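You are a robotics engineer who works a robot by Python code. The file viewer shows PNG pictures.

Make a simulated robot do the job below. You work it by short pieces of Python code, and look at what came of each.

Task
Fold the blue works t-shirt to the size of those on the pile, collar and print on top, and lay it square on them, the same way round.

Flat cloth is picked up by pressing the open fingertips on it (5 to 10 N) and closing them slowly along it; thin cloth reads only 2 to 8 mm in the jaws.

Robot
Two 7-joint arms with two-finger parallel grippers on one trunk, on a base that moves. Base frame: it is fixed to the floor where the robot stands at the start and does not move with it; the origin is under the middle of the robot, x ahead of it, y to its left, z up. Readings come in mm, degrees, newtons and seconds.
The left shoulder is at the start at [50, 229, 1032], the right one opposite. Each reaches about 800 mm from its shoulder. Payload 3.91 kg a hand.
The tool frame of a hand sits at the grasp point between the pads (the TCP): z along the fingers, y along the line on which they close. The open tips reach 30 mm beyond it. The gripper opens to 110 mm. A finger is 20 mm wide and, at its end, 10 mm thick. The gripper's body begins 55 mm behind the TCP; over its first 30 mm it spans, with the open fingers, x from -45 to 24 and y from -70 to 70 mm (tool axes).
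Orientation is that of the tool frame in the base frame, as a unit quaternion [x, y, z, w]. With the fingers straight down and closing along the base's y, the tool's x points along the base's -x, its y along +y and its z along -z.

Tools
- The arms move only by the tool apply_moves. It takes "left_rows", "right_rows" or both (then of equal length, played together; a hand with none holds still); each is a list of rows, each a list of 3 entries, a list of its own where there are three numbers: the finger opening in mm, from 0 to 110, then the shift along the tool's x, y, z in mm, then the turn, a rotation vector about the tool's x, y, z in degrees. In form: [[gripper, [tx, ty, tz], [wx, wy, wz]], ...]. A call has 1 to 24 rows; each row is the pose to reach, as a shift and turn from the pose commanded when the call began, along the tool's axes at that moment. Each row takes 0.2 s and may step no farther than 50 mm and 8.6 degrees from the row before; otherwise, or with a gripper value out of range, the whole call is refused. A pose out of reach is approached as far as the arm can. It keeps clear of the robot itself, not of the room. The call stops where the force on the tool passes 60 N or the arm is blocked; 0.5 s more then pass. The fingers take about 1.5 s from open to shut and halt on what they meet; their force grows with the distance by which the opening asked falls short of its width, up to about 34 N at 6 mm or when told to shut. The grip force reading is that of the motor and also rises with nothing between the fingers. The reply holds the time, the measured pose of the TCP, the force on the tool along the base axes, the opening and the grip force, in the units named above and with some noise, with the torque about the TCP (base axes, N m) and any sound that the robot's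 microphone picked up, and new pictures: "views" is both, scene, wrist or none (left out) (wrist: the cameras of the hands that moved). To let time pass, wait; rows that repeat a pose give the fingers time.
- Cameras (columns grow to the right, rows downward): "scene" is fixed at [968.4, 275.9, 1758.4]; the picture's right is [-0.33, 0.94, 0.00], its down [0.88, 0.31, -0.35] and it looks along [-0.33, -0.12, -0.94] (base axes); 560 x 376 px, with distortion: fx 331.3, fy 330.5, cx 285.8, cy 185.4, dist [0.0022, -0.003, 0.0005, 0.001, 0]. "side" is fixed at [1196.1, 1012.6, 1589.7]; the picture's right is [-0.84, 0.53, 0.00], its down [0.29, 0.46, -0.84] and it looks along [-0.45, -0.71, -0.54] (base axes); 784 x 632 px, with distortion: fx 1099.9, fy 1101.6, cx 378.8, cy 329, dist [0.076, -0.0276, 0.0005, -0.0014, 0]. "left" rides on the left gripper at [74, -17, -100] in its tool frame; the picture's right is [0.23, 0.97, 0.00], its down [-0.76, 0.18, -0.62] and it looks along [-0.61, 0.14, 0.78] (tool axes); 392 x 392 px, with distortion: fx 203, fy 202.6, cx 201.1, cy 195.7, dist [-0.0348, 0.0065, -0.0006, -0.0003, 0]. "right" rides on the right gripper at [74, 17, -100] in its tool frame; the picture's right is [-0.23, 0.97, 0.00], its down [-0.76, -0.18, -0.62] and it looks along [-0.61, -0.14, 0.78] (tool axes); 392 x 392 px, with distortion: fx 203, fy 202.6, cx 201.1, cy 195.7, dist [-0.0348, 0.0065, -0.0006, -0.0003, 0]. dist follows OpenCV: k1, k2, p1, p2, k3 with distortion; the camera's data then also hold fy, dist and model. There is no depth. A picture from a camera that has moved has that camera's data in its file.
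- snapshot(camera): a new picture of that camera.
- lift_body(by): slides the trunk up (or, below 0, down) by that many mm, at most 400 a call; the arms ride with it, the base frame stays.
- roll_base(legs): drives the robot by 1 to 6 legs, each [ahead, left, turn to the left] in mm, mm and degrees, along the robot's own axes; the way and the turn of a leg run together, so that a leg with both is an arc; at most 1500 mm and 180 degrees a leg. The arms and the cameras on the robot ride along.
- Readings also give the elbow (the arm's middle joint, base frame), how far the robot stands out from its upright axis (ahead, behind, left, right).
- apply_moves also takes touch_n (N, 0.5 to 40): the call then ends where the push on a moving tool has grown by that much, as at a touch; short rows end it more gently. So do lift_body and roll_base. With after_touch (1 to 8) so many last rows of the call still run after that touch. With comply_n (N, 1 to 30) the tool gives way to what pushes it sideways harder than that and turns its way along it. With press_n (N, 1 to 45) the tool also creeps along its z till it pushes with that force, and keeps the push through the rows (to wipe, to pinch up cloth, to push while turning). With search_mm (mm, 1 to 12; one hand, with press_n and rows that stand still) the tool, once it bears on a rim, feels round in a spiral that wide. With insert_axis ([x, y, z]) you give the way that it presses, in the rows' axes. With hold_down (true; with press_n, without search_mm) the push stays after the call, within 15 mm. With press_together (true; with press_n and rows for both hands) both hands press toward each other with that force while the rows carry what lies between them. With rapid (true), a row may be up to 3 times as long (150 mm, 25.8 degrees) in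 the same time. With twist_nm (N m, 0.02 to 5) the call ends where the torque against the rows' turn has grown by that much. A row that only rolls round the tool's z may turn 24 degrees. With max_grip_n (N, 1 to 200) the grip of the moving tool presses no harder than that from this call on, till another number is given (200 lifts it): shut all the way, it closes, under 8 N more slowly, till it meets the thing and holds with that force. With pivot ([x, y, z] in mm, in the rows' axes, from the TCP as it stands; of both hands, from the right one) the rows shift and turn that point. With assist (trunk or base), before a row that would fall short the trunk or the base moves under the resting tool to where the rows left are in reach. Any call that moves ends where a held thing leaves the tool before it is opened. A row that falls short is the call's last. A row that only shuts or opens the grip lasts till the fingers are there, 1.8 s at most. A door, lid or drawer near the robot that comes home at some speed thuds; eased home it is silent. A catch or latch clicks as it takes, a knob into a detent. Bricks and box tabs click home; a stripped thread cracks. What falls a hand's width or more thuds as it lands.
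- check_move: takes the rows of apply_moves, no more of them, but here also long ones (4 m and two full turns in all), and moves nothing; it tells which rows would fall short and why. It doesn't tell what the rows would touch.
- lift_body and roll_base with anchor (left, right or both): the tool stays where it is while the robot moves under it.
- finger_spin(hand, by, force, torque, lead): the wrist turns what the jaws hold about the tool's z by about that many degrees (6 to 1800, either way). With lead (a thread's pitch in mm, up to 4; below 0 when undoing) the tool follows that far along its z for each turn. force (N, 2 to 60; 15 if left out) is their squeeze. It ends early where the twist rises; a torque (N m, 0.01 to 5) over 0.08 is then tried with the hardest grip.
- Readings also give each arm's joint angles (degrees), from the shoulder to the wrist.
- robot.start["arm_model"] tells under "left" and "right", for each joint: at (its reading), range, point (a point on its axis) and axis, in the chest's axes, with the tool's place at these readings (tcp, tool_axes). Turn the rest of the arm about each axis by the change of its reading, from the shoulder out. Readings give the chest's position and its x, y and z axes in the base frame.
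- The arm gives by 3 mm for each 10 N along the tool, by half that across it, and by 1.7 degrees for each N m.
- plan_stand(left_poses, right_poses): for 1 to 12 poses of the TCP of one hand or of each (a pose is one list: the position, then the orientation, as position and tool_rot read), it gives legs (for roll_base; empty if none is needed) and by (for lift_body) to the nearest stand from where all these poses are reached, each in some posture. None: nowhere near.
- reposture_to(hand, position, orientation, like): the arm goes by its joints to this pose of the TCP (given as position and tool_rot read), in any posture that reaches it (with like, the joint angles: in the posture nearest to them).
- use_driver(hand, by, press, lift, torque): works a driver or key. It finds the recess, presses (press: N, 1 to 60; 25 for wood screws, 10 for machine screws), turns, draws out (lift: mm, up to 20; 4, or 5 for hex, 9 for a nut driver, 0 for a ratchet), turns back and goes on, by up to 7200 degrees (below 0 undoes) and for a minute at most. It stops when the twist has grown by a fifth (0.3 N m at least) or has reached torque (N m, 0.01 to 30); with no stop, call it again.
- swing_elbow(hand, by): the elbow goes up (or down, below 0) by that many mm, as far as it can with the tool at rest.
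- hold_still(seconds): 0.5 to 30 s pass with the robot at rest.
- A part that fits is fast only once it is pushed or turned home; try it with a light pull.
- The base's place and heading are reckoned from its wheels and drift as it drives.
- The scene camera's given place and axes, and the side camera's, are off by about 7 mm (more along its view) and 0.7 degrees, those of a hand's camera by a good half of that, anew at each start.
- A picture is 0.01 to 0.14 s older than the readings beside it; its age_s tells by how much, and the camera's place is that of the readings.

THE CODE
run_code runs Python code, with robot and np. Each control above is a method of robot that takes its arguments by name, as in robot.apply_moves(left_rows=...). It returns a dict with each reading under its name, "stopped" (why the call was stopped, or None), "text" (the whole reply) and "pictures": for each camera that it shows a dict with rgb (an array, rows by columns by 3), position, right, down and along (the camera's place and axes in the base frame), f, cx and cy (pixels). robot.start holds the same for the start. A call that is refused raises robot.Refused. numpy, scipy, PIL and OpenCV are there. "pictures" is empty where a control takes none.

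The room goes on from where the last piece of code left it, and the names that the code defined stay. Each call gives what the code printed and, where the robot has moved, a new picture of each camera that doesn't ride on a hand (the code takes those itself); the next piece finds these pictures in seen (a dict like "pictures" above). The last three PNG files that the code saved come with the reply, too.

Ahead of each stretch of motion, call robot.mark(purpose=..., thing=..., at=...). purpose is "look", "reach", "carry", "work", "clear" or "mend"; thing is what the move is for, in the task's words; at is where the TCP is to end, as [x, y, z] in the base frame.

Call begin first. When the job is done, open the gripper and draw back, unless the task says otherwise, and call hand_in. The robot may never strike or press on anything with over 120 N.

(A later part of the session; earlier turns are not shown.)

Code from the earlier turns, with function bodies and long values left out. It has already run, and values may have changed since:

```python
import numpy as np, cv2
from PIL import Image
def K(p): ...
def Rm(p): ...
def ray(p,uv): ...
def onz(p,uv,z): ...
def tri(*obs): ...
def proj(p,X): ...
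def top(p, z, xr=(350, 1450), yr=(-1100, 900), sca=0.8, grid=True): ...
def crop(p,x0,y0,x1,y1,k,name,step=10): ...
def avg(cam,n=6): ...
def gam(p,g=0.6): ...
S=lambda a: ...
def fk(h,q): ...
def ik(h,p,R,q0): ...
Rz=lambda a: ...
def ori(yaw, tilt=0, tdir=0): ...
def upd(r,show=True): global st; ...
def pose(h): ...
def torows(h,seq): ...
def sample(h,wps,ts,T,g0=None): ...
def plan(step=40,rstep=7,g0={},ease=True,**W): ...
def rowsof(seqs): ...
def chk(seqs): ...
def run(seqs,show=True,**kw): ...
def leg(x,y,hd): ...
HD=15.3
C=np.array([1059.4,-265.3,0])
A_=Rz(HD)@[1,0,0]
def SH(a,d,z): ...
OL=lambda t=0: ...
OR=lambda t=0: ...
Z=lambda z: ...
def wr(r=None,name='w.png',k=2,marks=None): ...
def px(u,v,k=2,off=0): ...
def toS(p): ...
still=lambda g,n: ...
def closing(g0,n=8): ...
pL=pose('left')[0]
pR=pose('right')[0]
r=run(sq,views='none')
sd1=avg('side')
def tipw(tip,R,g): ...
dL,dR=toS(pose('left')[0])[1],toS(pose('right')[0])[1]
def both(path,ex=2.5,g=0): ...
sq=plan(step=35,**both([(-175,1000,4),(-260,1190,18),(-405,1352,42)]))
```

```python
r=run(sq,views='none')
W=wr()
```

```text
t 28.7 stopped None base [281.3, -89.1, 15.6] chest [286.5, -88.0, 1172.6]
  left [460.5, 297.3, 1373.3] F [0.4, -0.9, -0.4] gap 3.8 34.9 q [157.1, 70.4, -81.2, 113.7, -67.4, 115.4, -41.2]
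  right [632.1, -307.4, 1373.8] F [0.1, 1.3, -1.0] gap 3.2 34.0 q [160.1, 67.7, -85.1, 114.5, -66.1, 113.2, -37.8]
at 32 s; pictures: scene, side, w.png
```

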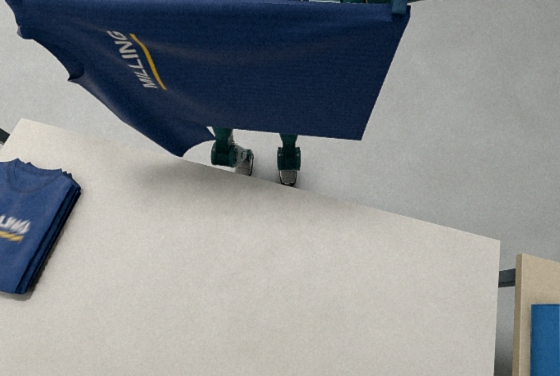

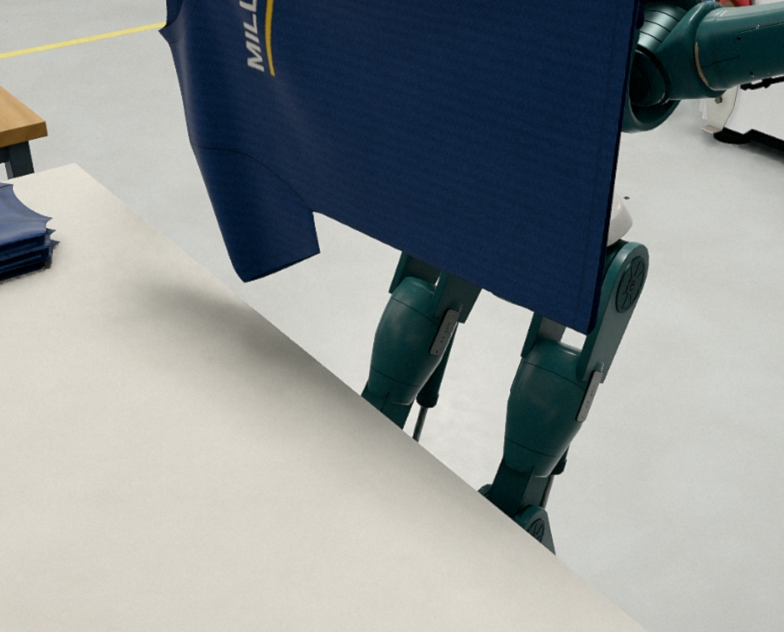

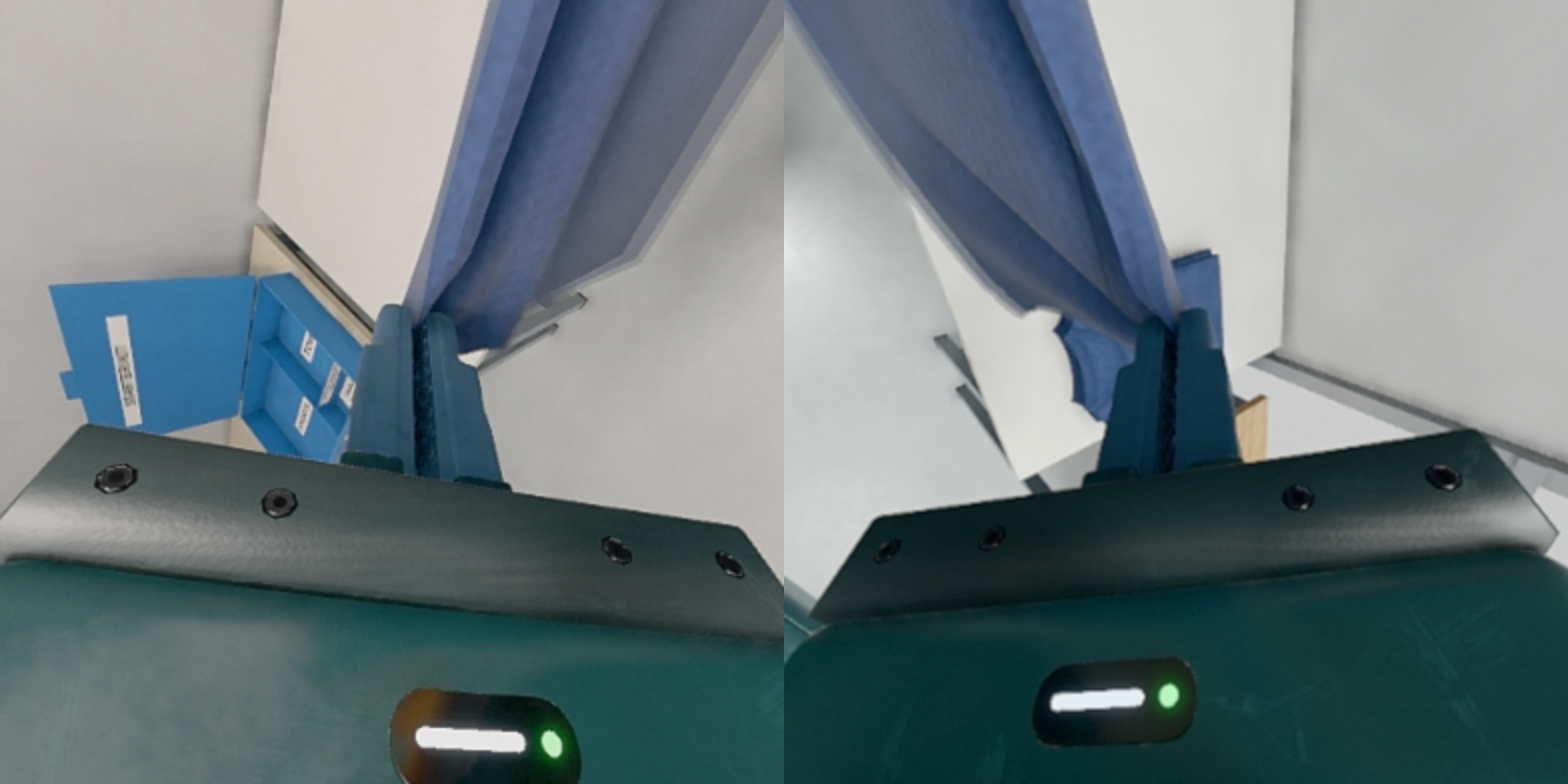

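```python
sc1=avg('scene');sd1=avg('side')
nn=lambda p:(p[0]-640)*.9976+p[1]*.0687
for n,a,b in [('tip',(181,156),(245,281)),('under',(214,139),(319,253)),('hem',(361,139),(590,333))]:
    x,e=tri((sc1,a),(sd1,b));print(n,x,toS(x),'n',nn(x),e)
print('table far corners',onz(W['left'],px(258,205),798),onz(W['right'],px(1281,346,2,784),798),onz(W['right'],px(1020,480,2,784),798))
print('pile far left',onz(W['right'],px(1218,254,2,784),852))
```

```text
tip [ 658.6 -175.   834.8] [-362.7  192.9  834.8] n 6.546079774826856 [np.float64(0.4231175949301949), np.float64(0.4231175949300826)]
under [601.  -72.2 908.5] [-391.2  307.2  908.5] n -43.84230474346121 [np.float64(1.0164115844240476), np.float64(1.016411584423964)]
hem [500.7 324.1 970.8] [-383.4  715.9  970.8] n -116.75076272614893 [np.float64(1.6289435377535766), np.float64(1.6289435377536425)]
table far corners [1317.4  835.6  798. ] [1471.7 -700.5  798. ] [ 695.8 -754.9  798. ]
pile far left [1158.5 -397.3  852. ]
at 32 s; pictures: none, as the robot has not moved
```

```python
sq=plan(step=35,**both([(-428,1290,38),(-405,1215,30),(-250,1075,20),(-70,945,15)],ex=5))
chk(sq)
r=run(sq,views='none')
W=wr()
```

```text
18 rows: every row is in reach
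t 36.5 stopped None base [281.2, -89.2, 15.6] chest [286.5, -88.0, 1173.2]
  left [798.0, 390.1, 973.5] F [0.2, -1.2, -0.4] gap 3.6 33.8 q [98.0, 42.0, -108.0, 67.0, -85.6, 66.9, -65.4]
  right [971.6, -219.2, 975.0] F [-0.4, 1.5, -0.8] gap 3.2 33.9 q [98.1, 40.6, -107.9, 67.0, -86.3, 67.0, -63.3]
at 38 s; pictures: scene, side, w.png
```

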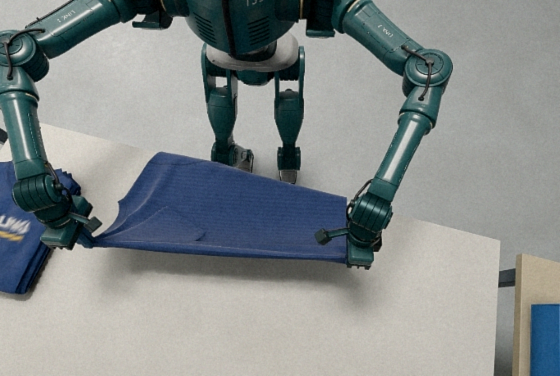

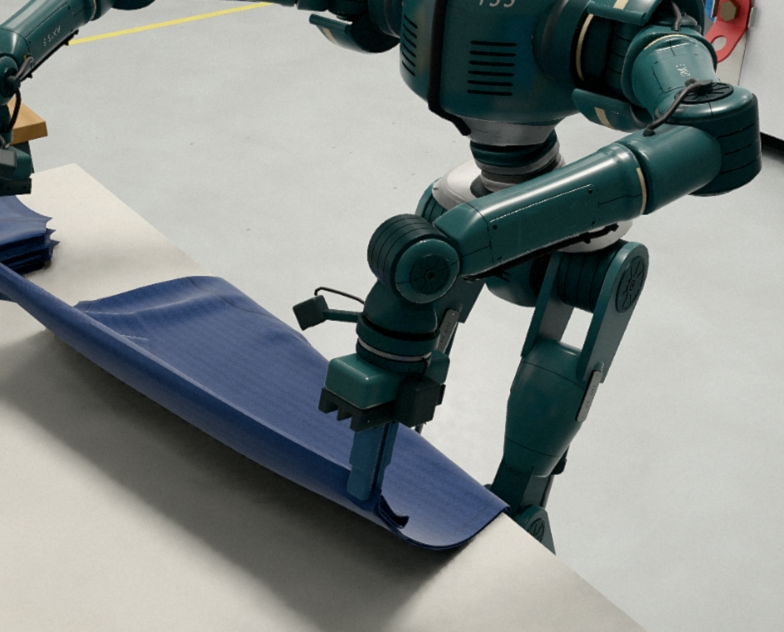

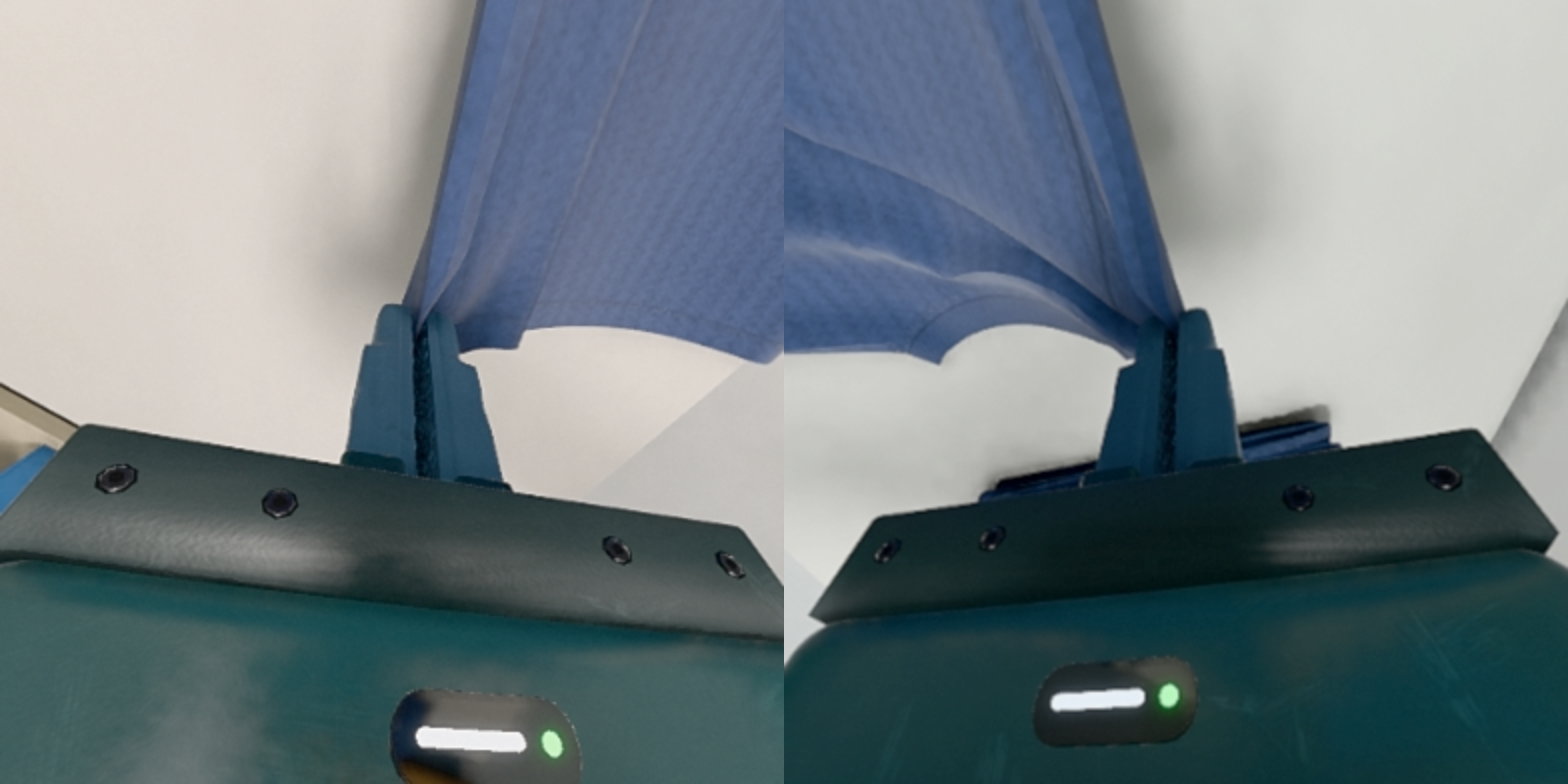

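```python
r=upd(robot.roll_base(legs=[[168,0,0]]))
print(toS(pose('left')[0]),toS(pose('right')[0]))
W=wr()
```

```text
t 39.5 stopped None base [450.3, -45.1, 15.7] chest [446.8, -43.0, 1173.2]
  left [957.8, 435.8, 974.1] F [0.7, -1.0, -0.5] gap 3.6 33.8 q [98.1, 42.1, -108.0, 67.0, -85.6, 67.0, -65.5]
  right [1131.7, -174.5, 975.1] F [-0.1, 1.6, -0.7] gap 3.2 34.6 q [98.2, 40.7, -107.9, 67.1, -86.3, 67.0, -63.3]
[ 87.  703.1 974.1] [ 93.7  68.5 975.1]
at 40 s; pictures: scene, side, w.png
```

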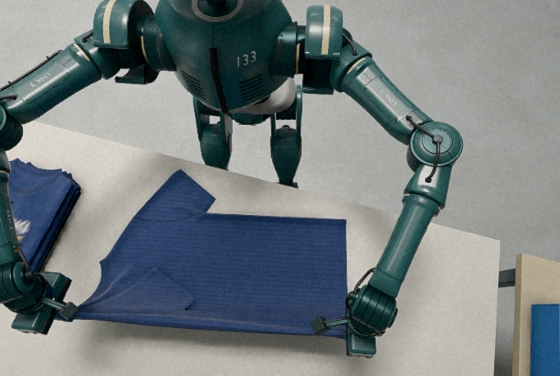

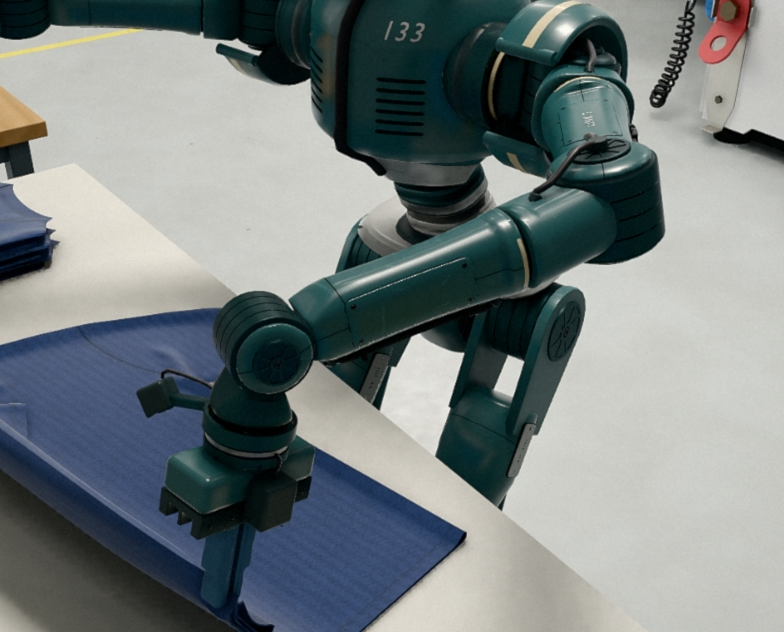

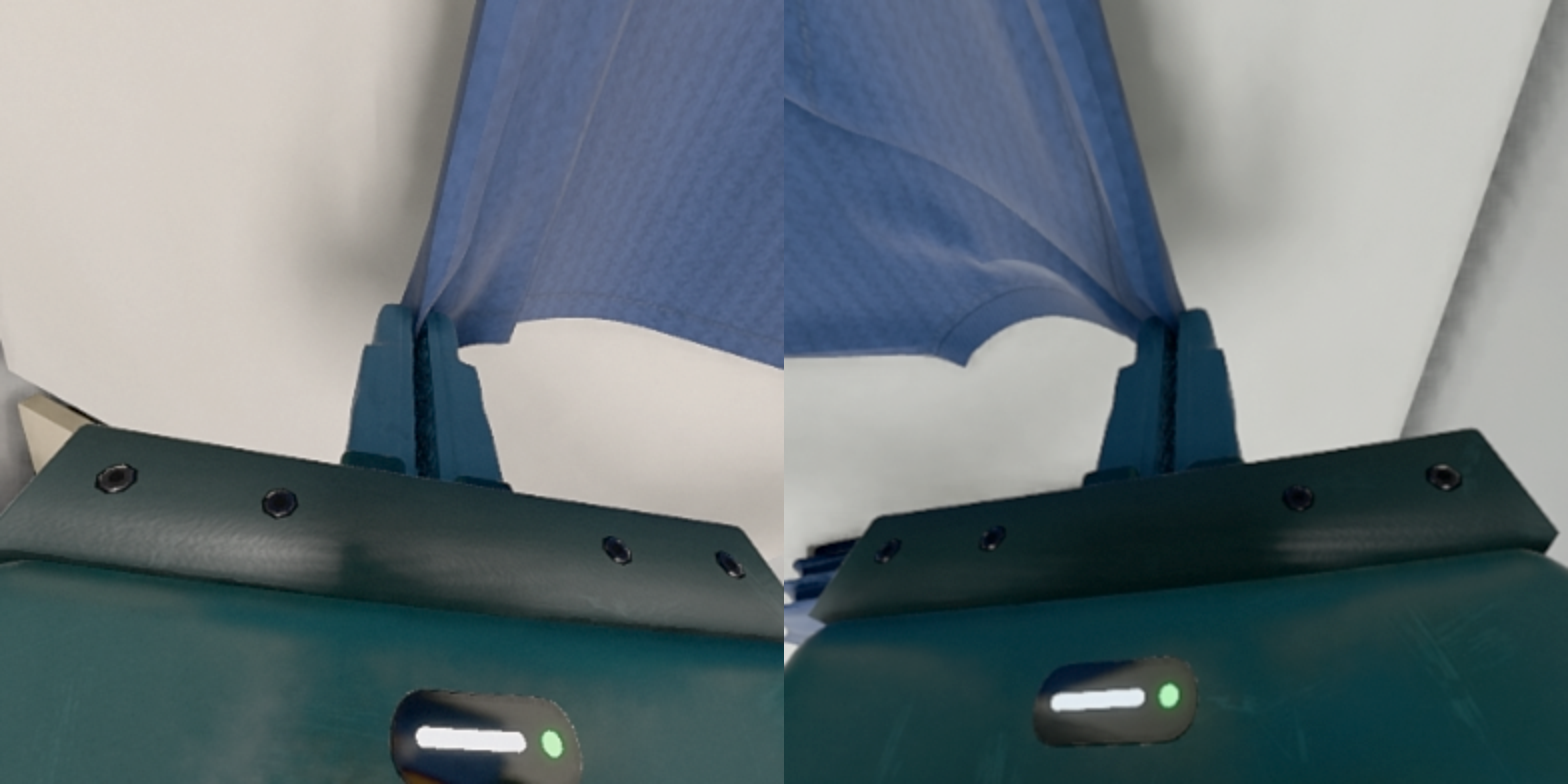

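```python
def topS(p,z,ar=(-450,300),dr=(-100,800),sca=1.6,org=None,hd=None,step=50):
    org=C if org is None else org;hd=HD if hd is None else hd
    a_=Rz(hd)@[1,0,0];d_=Rz(hd)@[0,1,0]
    Wd=int((dr[1]-dr[0])*sca);H=int((ar[1]-ar[0])*sca)
    dd=dr[1]-(np.arange(Wd)+.5)/sca;aa=ar[1]-(np.arange(H)+.5)/sca
    Dg,Ag=np.meshgrid(dd,aa)
    X=org+Ag.reshape(-1,1)*a_+Dg.reshape(-1,1)*d_;X[:,2]=z
    uv=proj(p,X).astype(np.float32)
    im=cv2.remap(np.ascontiguousarray(p['rgb']),uv[:,0].reshape(H,Wd),uv[:,1].reshape(H,Wd),cv2.INTER_CUBIC);ov=im.copy()
    for x in range(int(np.ceil(ar[0]/step))*step,ar[1],step):
        r_=int((ar[1]-x)*sca);cv2.line(ov,(0,r_),(Wd,r_),(255,60,60),1)
        for q in(im,ov):cv2.putText(q,str(x),(2,r_-2),0,.45,(255,0,0),1)
    for y in range(int(np.ceil(dr[0]/step))*step,dr[1],step):
        c=int((dr[1]-y)*sca);cv2.line(ov,(c,0),(c,H),(255,60,60),1)
        for q in(im,ov):cv2.putText(q,str(y),(c+2,12),0,.45,(255,0,0),1)
    return cv2.addWeighted(im,.8,ov,.2,0)
def enh(p,lo=20,hi=150):
    q=dict(p);q['rgb']=(255*np.clip((p['rgb'].astype(float)-lo)/(hi-lo),0,1)**.8).astype(np.uint8);return q
sc1=avg('scene',8);sd1=avg('side')
Image.fromarray(topS(enh(sc1,10,170),797)).save('a.png')
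crop(gam(sd1),120,500,330,632,6,'b.png')
```

```text
at 40 s; pictures: a.png, b.png
```

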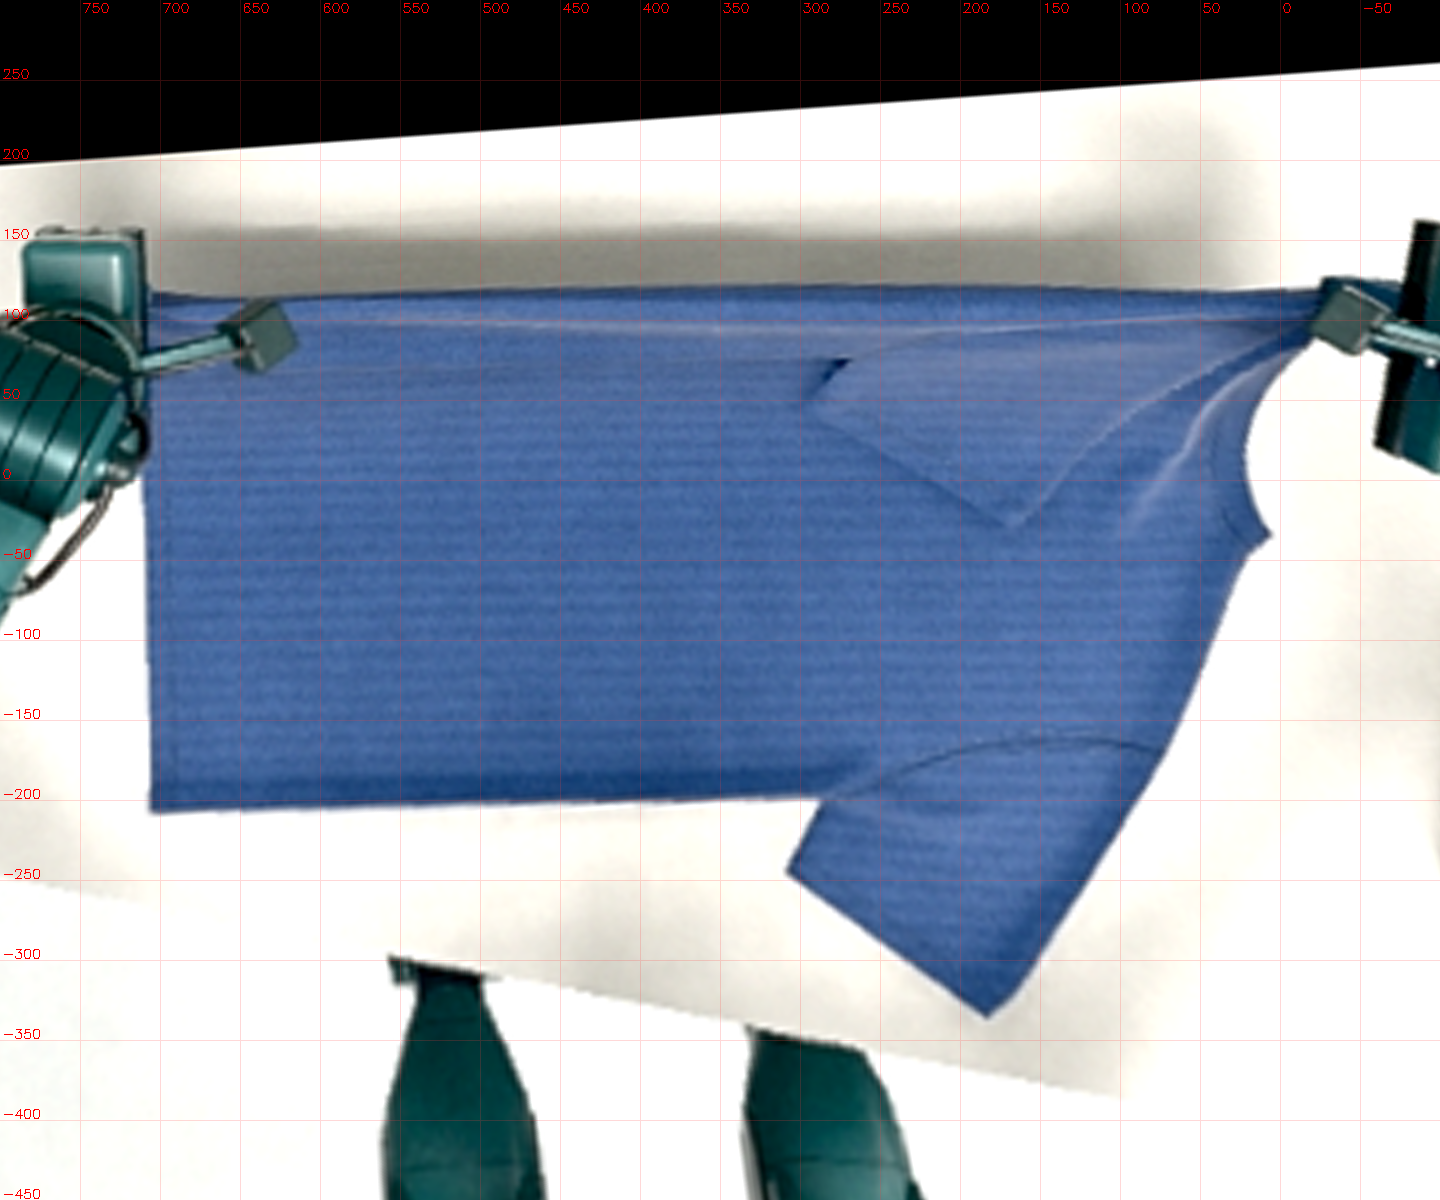

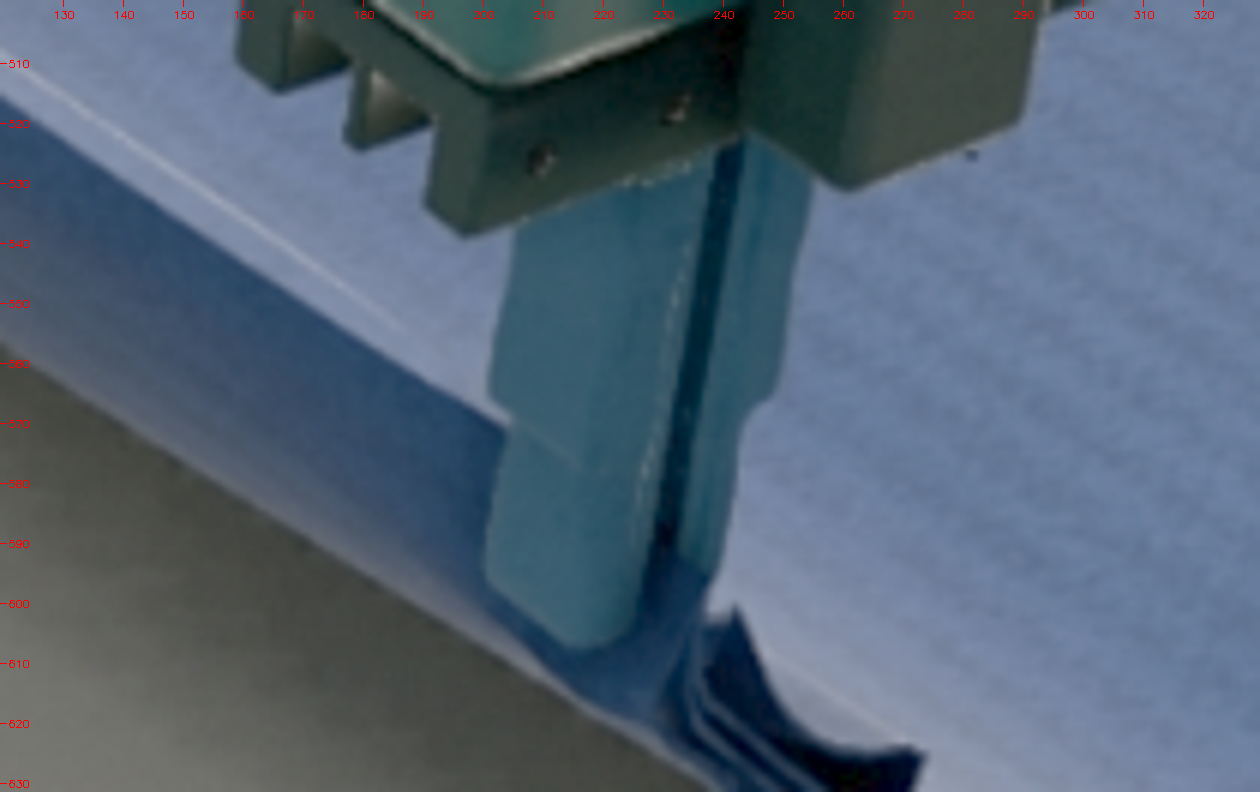

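```python
for t in(22,26,30):
    W_=both([(150,885,22)],ex=4);W2=both([(184,817,t)],ex=1.5)
    sq=plan(step=22,left=W_['left']+W2['left'],right=W_['right']+W2['right'])
    rr=robot.check_move(**rowsof(sq));print(t,rr['text'])
    if 'every row' in rr['text']: break
```

```text
22 every row is in reach
at 40 s; pictures: scene, side
```

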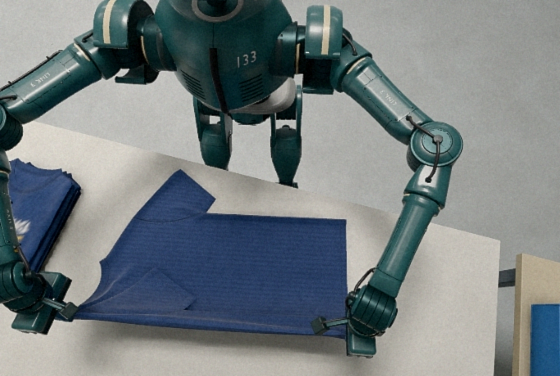

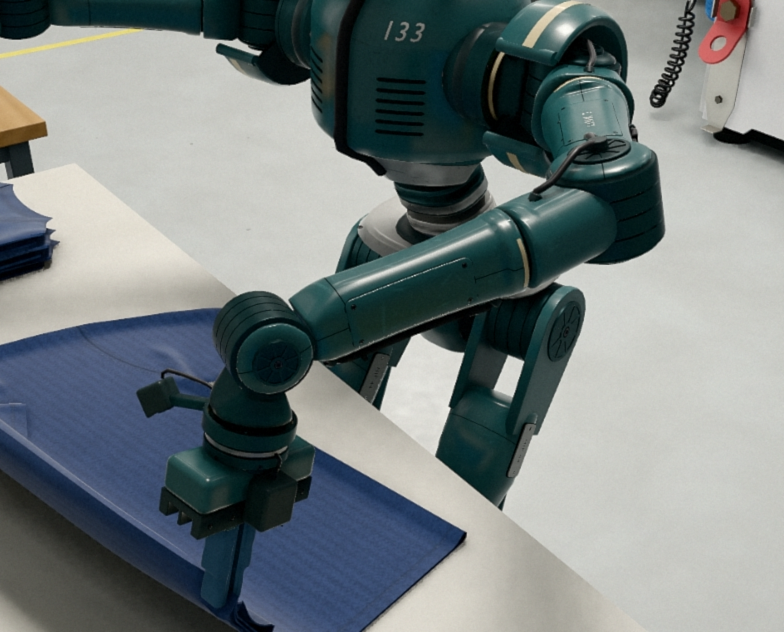

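```python
r=run(sq,views='none')
print(toS(pose('left')[0]),toS(pose('right')[0]))
W=wr()
sc1=avg('scene',8)
Image.fromarray(topS(enh(sc1,10,170),800)).save('a.png')
```

```text
t 42.2 stopped None base [450.8, -44.9, 15.7] chest [446.9, -42.9, 1173.3]
  left [1039.2, 453.9, 845.3] F [0.0, -0.4, 0.2] gap 3.6 33.7 q [76.8, 16.8, -99.9, 16.9, -79.7, 51.9, -91.0]
  right [1210.5, -149.6, 845.0] F [-0.1, 0.2, -0.2] gap 3.2 33.9 q [76.8, 14.9, -100.1, 15.4, -80.7, 52.1, -89.3]
[170.3 699.  845.3] [176.3  71.7 845. ]
at 42 s; pictures: scene, side, w.png, a.png
```

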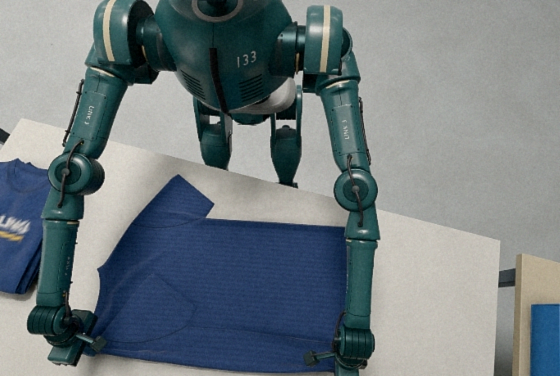

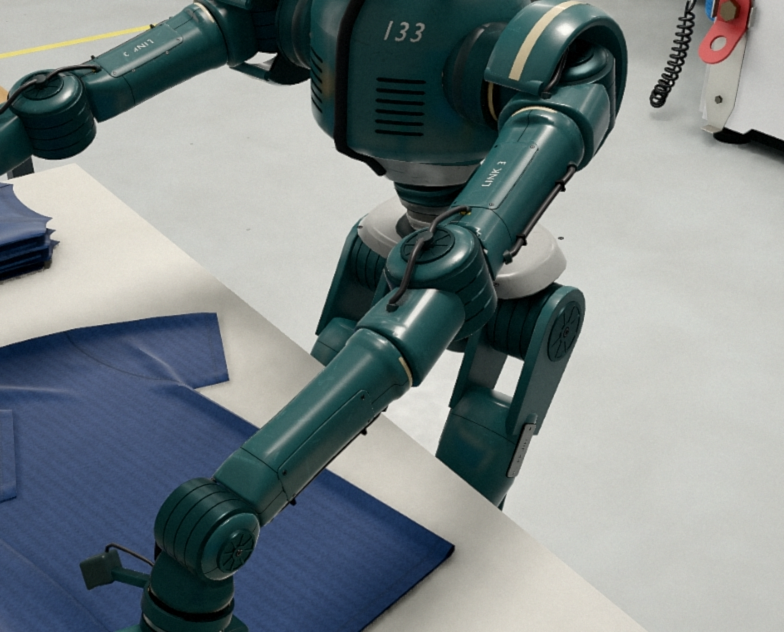

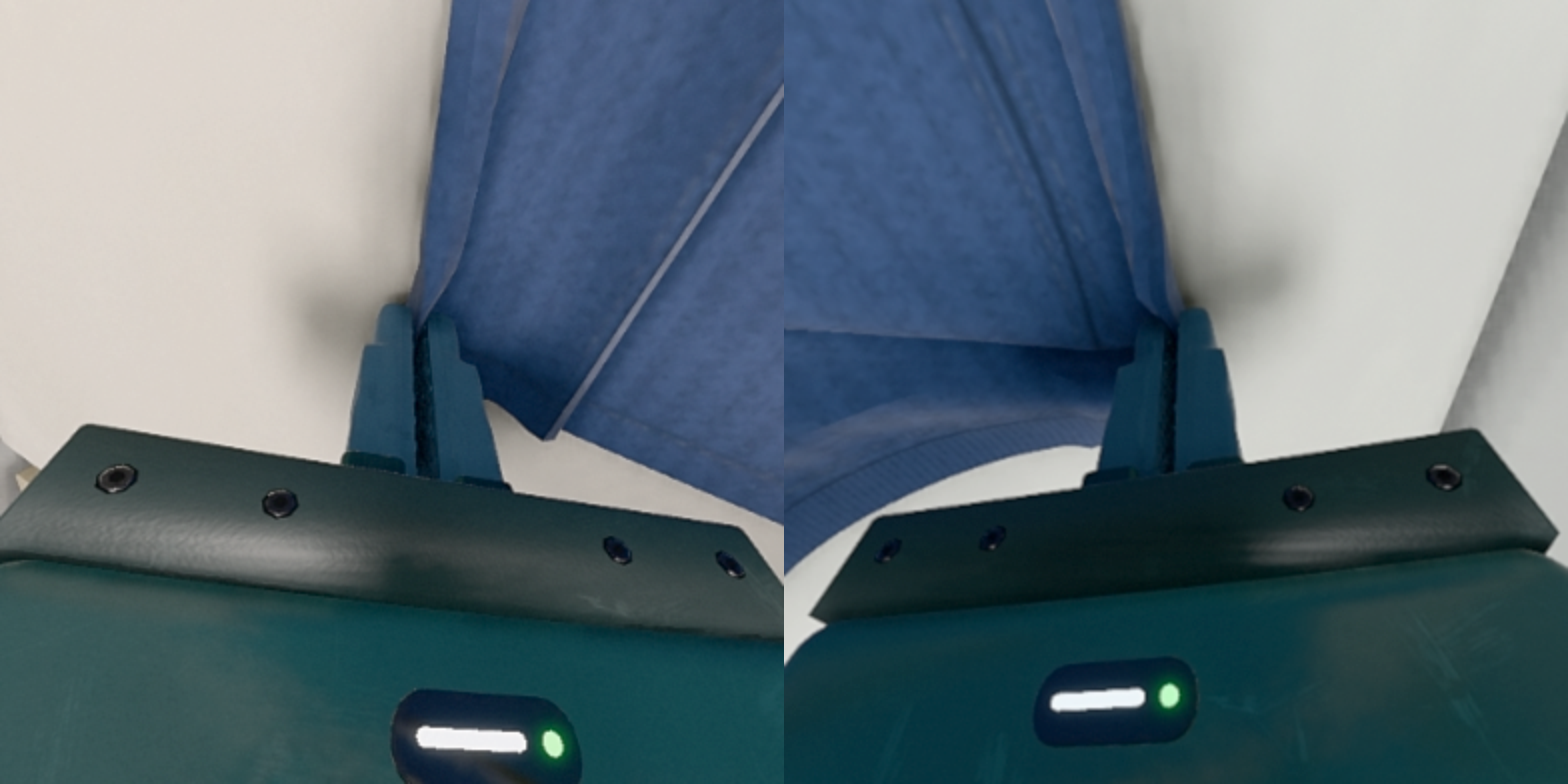

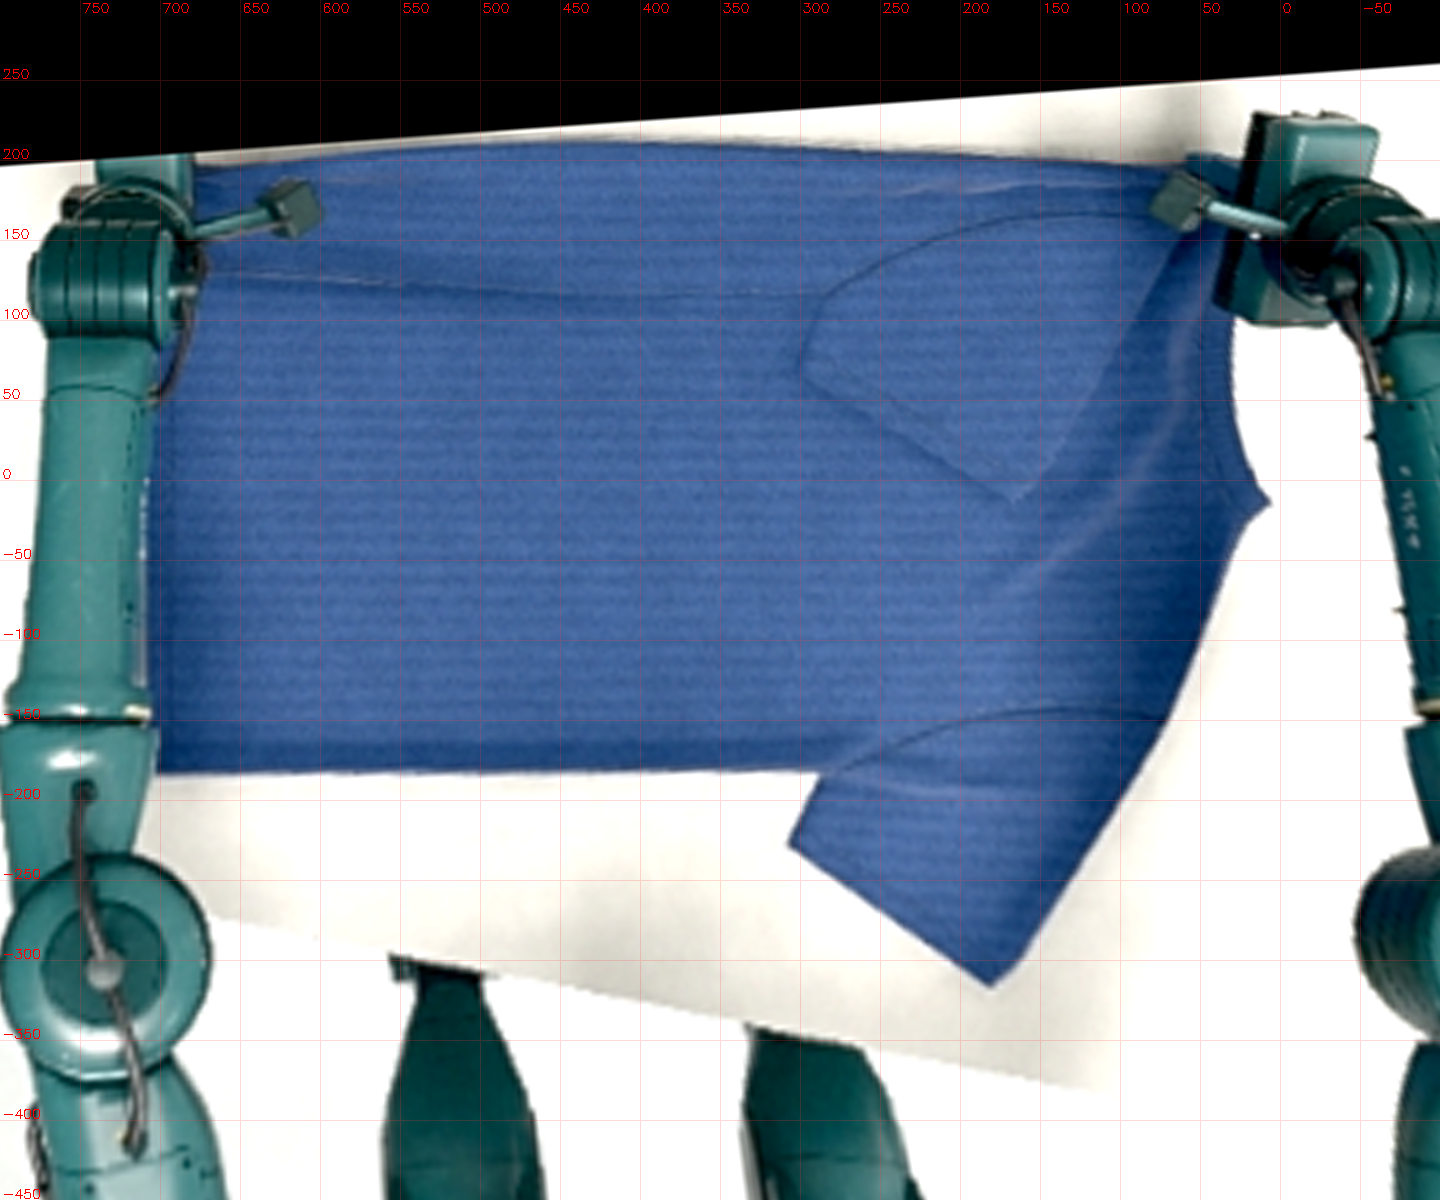

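```python
robot.mark(purpose='clear',thing='blue works t-shirt, first fold',at=[float(v) for v in SH(150,72,920)])
sq={}
for h in('left','right'):
    p,R=pose(h)
    sq[h]=[(p+A_*a+Z(z),R,g) for a,z,g in[(1,0,14),(4,2,26),(7,8,26),(9,22,26),(4,45,30),(-12,70,36),(-30,85,40)]]
r=run(sq,views='none')
W=wr()
sc1=avg('scene',8)
Image.fromarray(topS(enh(sc1,10,170),800)).save('a.png')
```

```text
t 48.2 stopped None base [444.6, -43.3, 15.8] chest [446.9, -43.0, 1172.8]
  left [1041.3, 454.1, 847.0] F [0.2, 0.1, 0.4] gap 25.6 0.1 q [75.8, 9.9, -97.5, 3.0, -77.6, 53.7, -98.6]
  right [1212.6, -149.8, 847.8] F [0.1, 0.3, -0.5] gap 26.3 0.0 q [76.2, 10.7, -98.3, 6.6, -79.0, 53.4, -94.8]
at 48 s; pictures: scene, side, w.png, a.png
```

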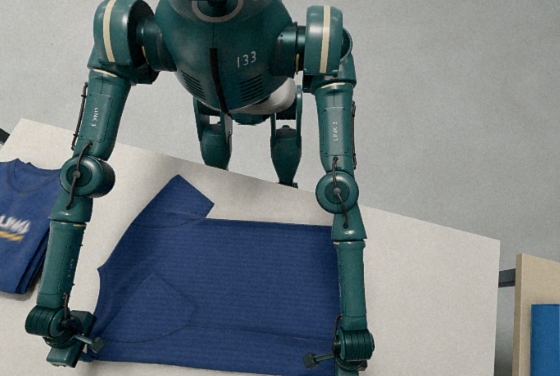

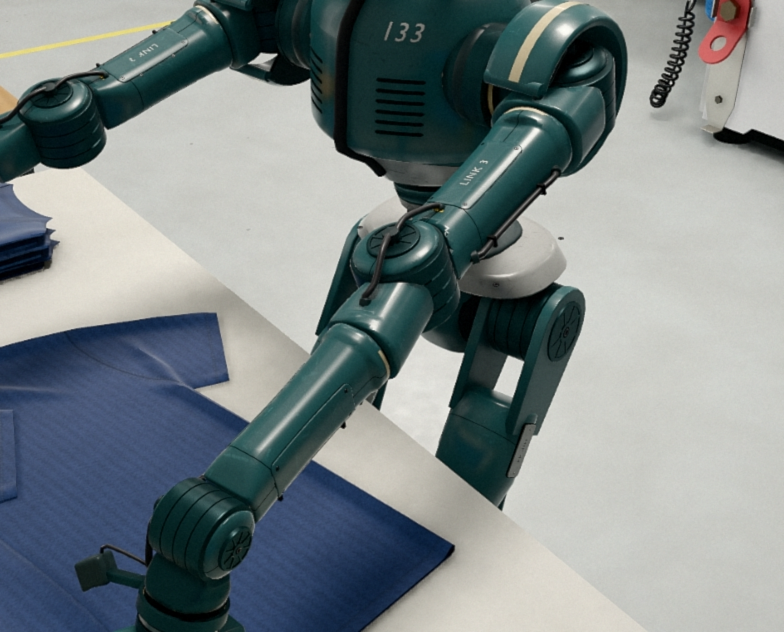

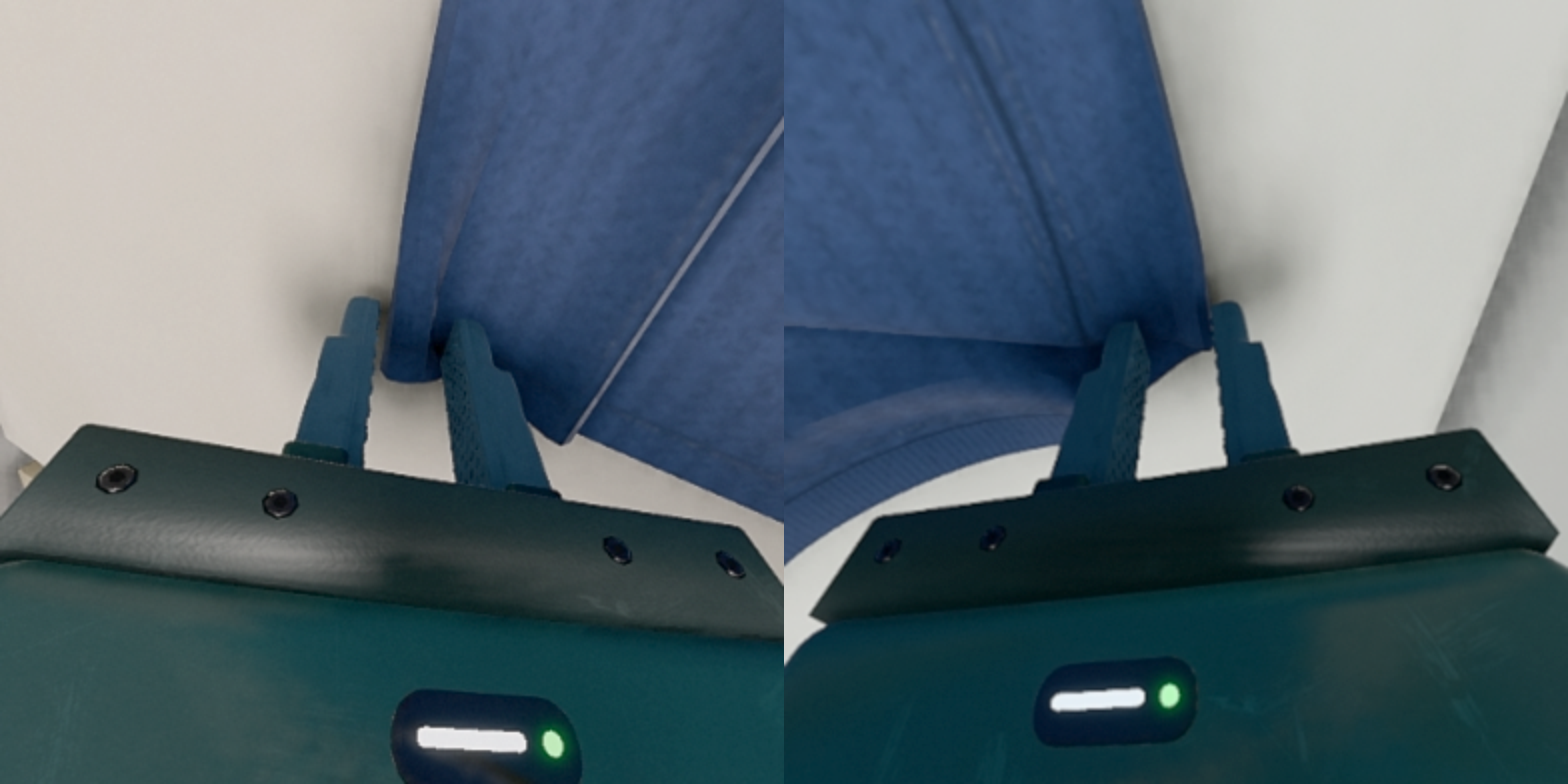

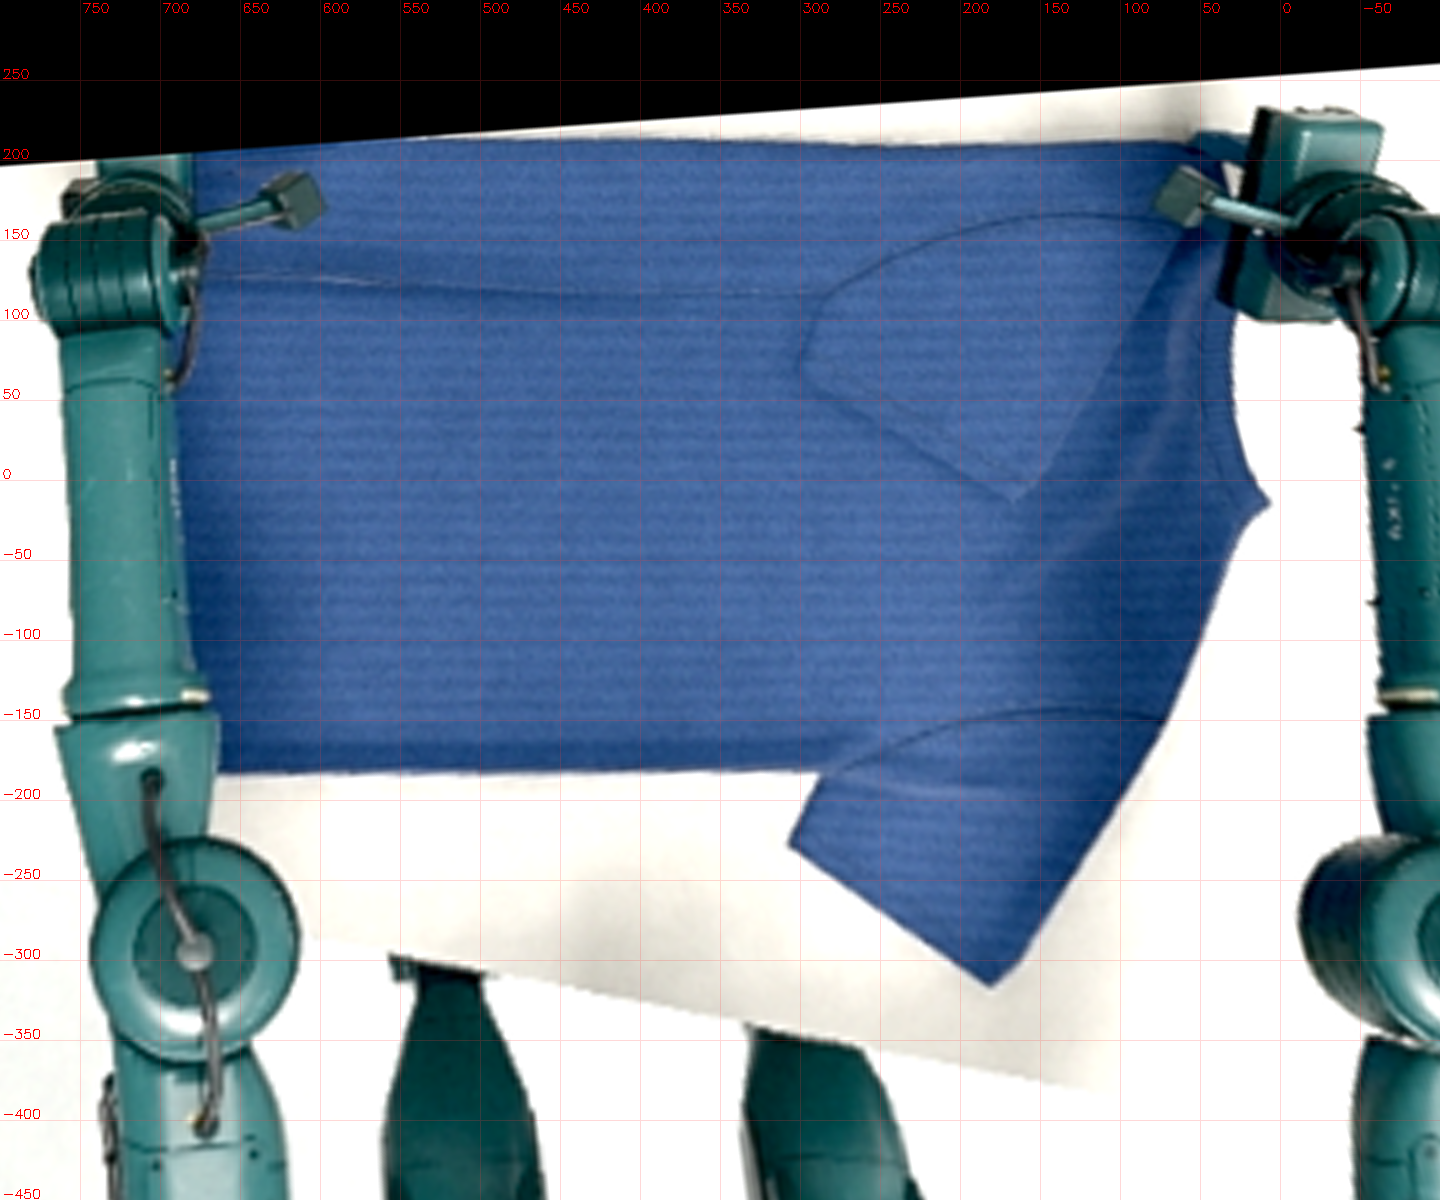

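```python
print(r['text'][:400]); print('...',r['text'][-500:])
sq={}
for h in('left','right'):
    p,R=pose(h)
    sq[h]=[(p+A_*a+Z(z),R,g) for a,z,g in[(-1,10,26),(-3,30,26),(-12,55,30),(-35,80,40)]]
chk(sq)
```

```text
clock: 48.2
left_position: [1041.3, 454.1, 847.0]
left_tool_rot: [0.781, -0.594, 0.115, -0.152]
left_ft_force: [0.2, 0.1, 0.4]
left_torque: [-0.03, 0.04, -0.01]
left_finger_gap: 25.6
left_finger_force: 0.1
left_joint angles: [75.8, 9.9, -97.5, 3.0, -77.6, 53.7, -98.6]
left_elbow: [712.0, 304.0, 1095.0]
left hand out of reach, approached as far as the arm can: row 3 (row 3: joint 4 at its end (1 is
... t hand out of reach, approached as far as the arm can: row 3 (row 3: the arm is stretched; short by 8.0 mm and 0.0 degrees)
left joints allow a turn about the tool's z of: [80.0, -270.0]
right joints allow a turn about the tool's z of: [270.0, -80.0]
trunk travel left (down, up): [-393.0, 110.0]
robot x, y, heading: [444.6, -43.3, 15.8]
stands out: [740.0, 300.0, 360.0, 360.0]
chest position: [446.9, -43.0, 1172.8]
chest axes: [[0.963, 0.2696, 0.0001], [-0.2696, 0.963, 0.0], [-0.0001, 0.0, 1.0]]
4 rows: every row is in reach
at 48 s; pictures: scene, side
```

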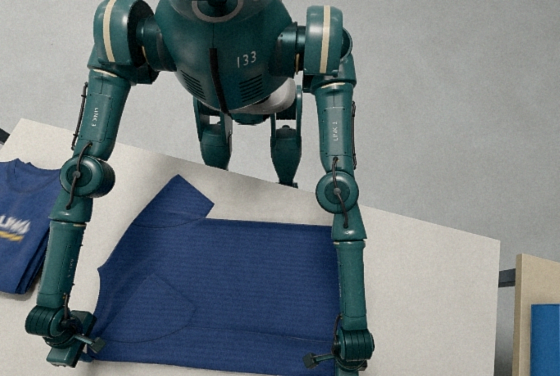

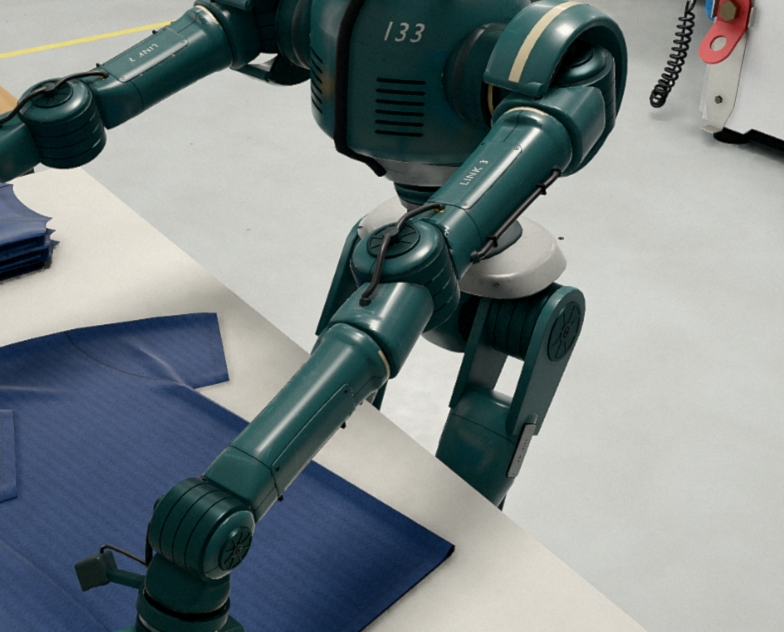

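```python
pl,Rl=pose('left');pr,Rr=pose('right')
sq=plan(step=40,g0={'left':26,'right':26},
 left=[(pl+Z(30)-2*A_,Rl,26),(pl+Z(85)-60*A_,OL(17),36),(SH(-170,696,880),OL(0),38)],
 right=[(pr+Z(30)-2*A_,Rr,26),(pr+Z(85)-70*A_,OR(17),36),(SH(-296,192,880),OR(0),38)])
chk(sq)
# then down and over
t=plan(step=50,rstep=8.3,ease=False,left=[(SH(-170,696,880),OL(0),38),(SH(-170,696,830),OL(0),38)],right=[(SH(-296,192,880),OR(0),38),(SH(-296,192,830),OR(0),38)]);chk(t)
```

```text
15 rows: right hand would fall short: row 15 (row 15: joint 4 at its end (1 is at the shoulder); short by 21.0 mm and 1.0 degrees; the last pose is in reach with the trunk moved by 50.0 mm; with assist the robot looks for a place from which the rows are in reach)
21 rows: right hand would fall short: row 15, 16, 17, 18, 19 (row 15: joint 4 at its end (1 is at the shoulder); short by 8.0 mm and 0.0 degrees; another posture of the arm reaches the last pose; with assist the robot looks for a place from which the rows are in reach)
at 48 s; pictures: scene, side
```

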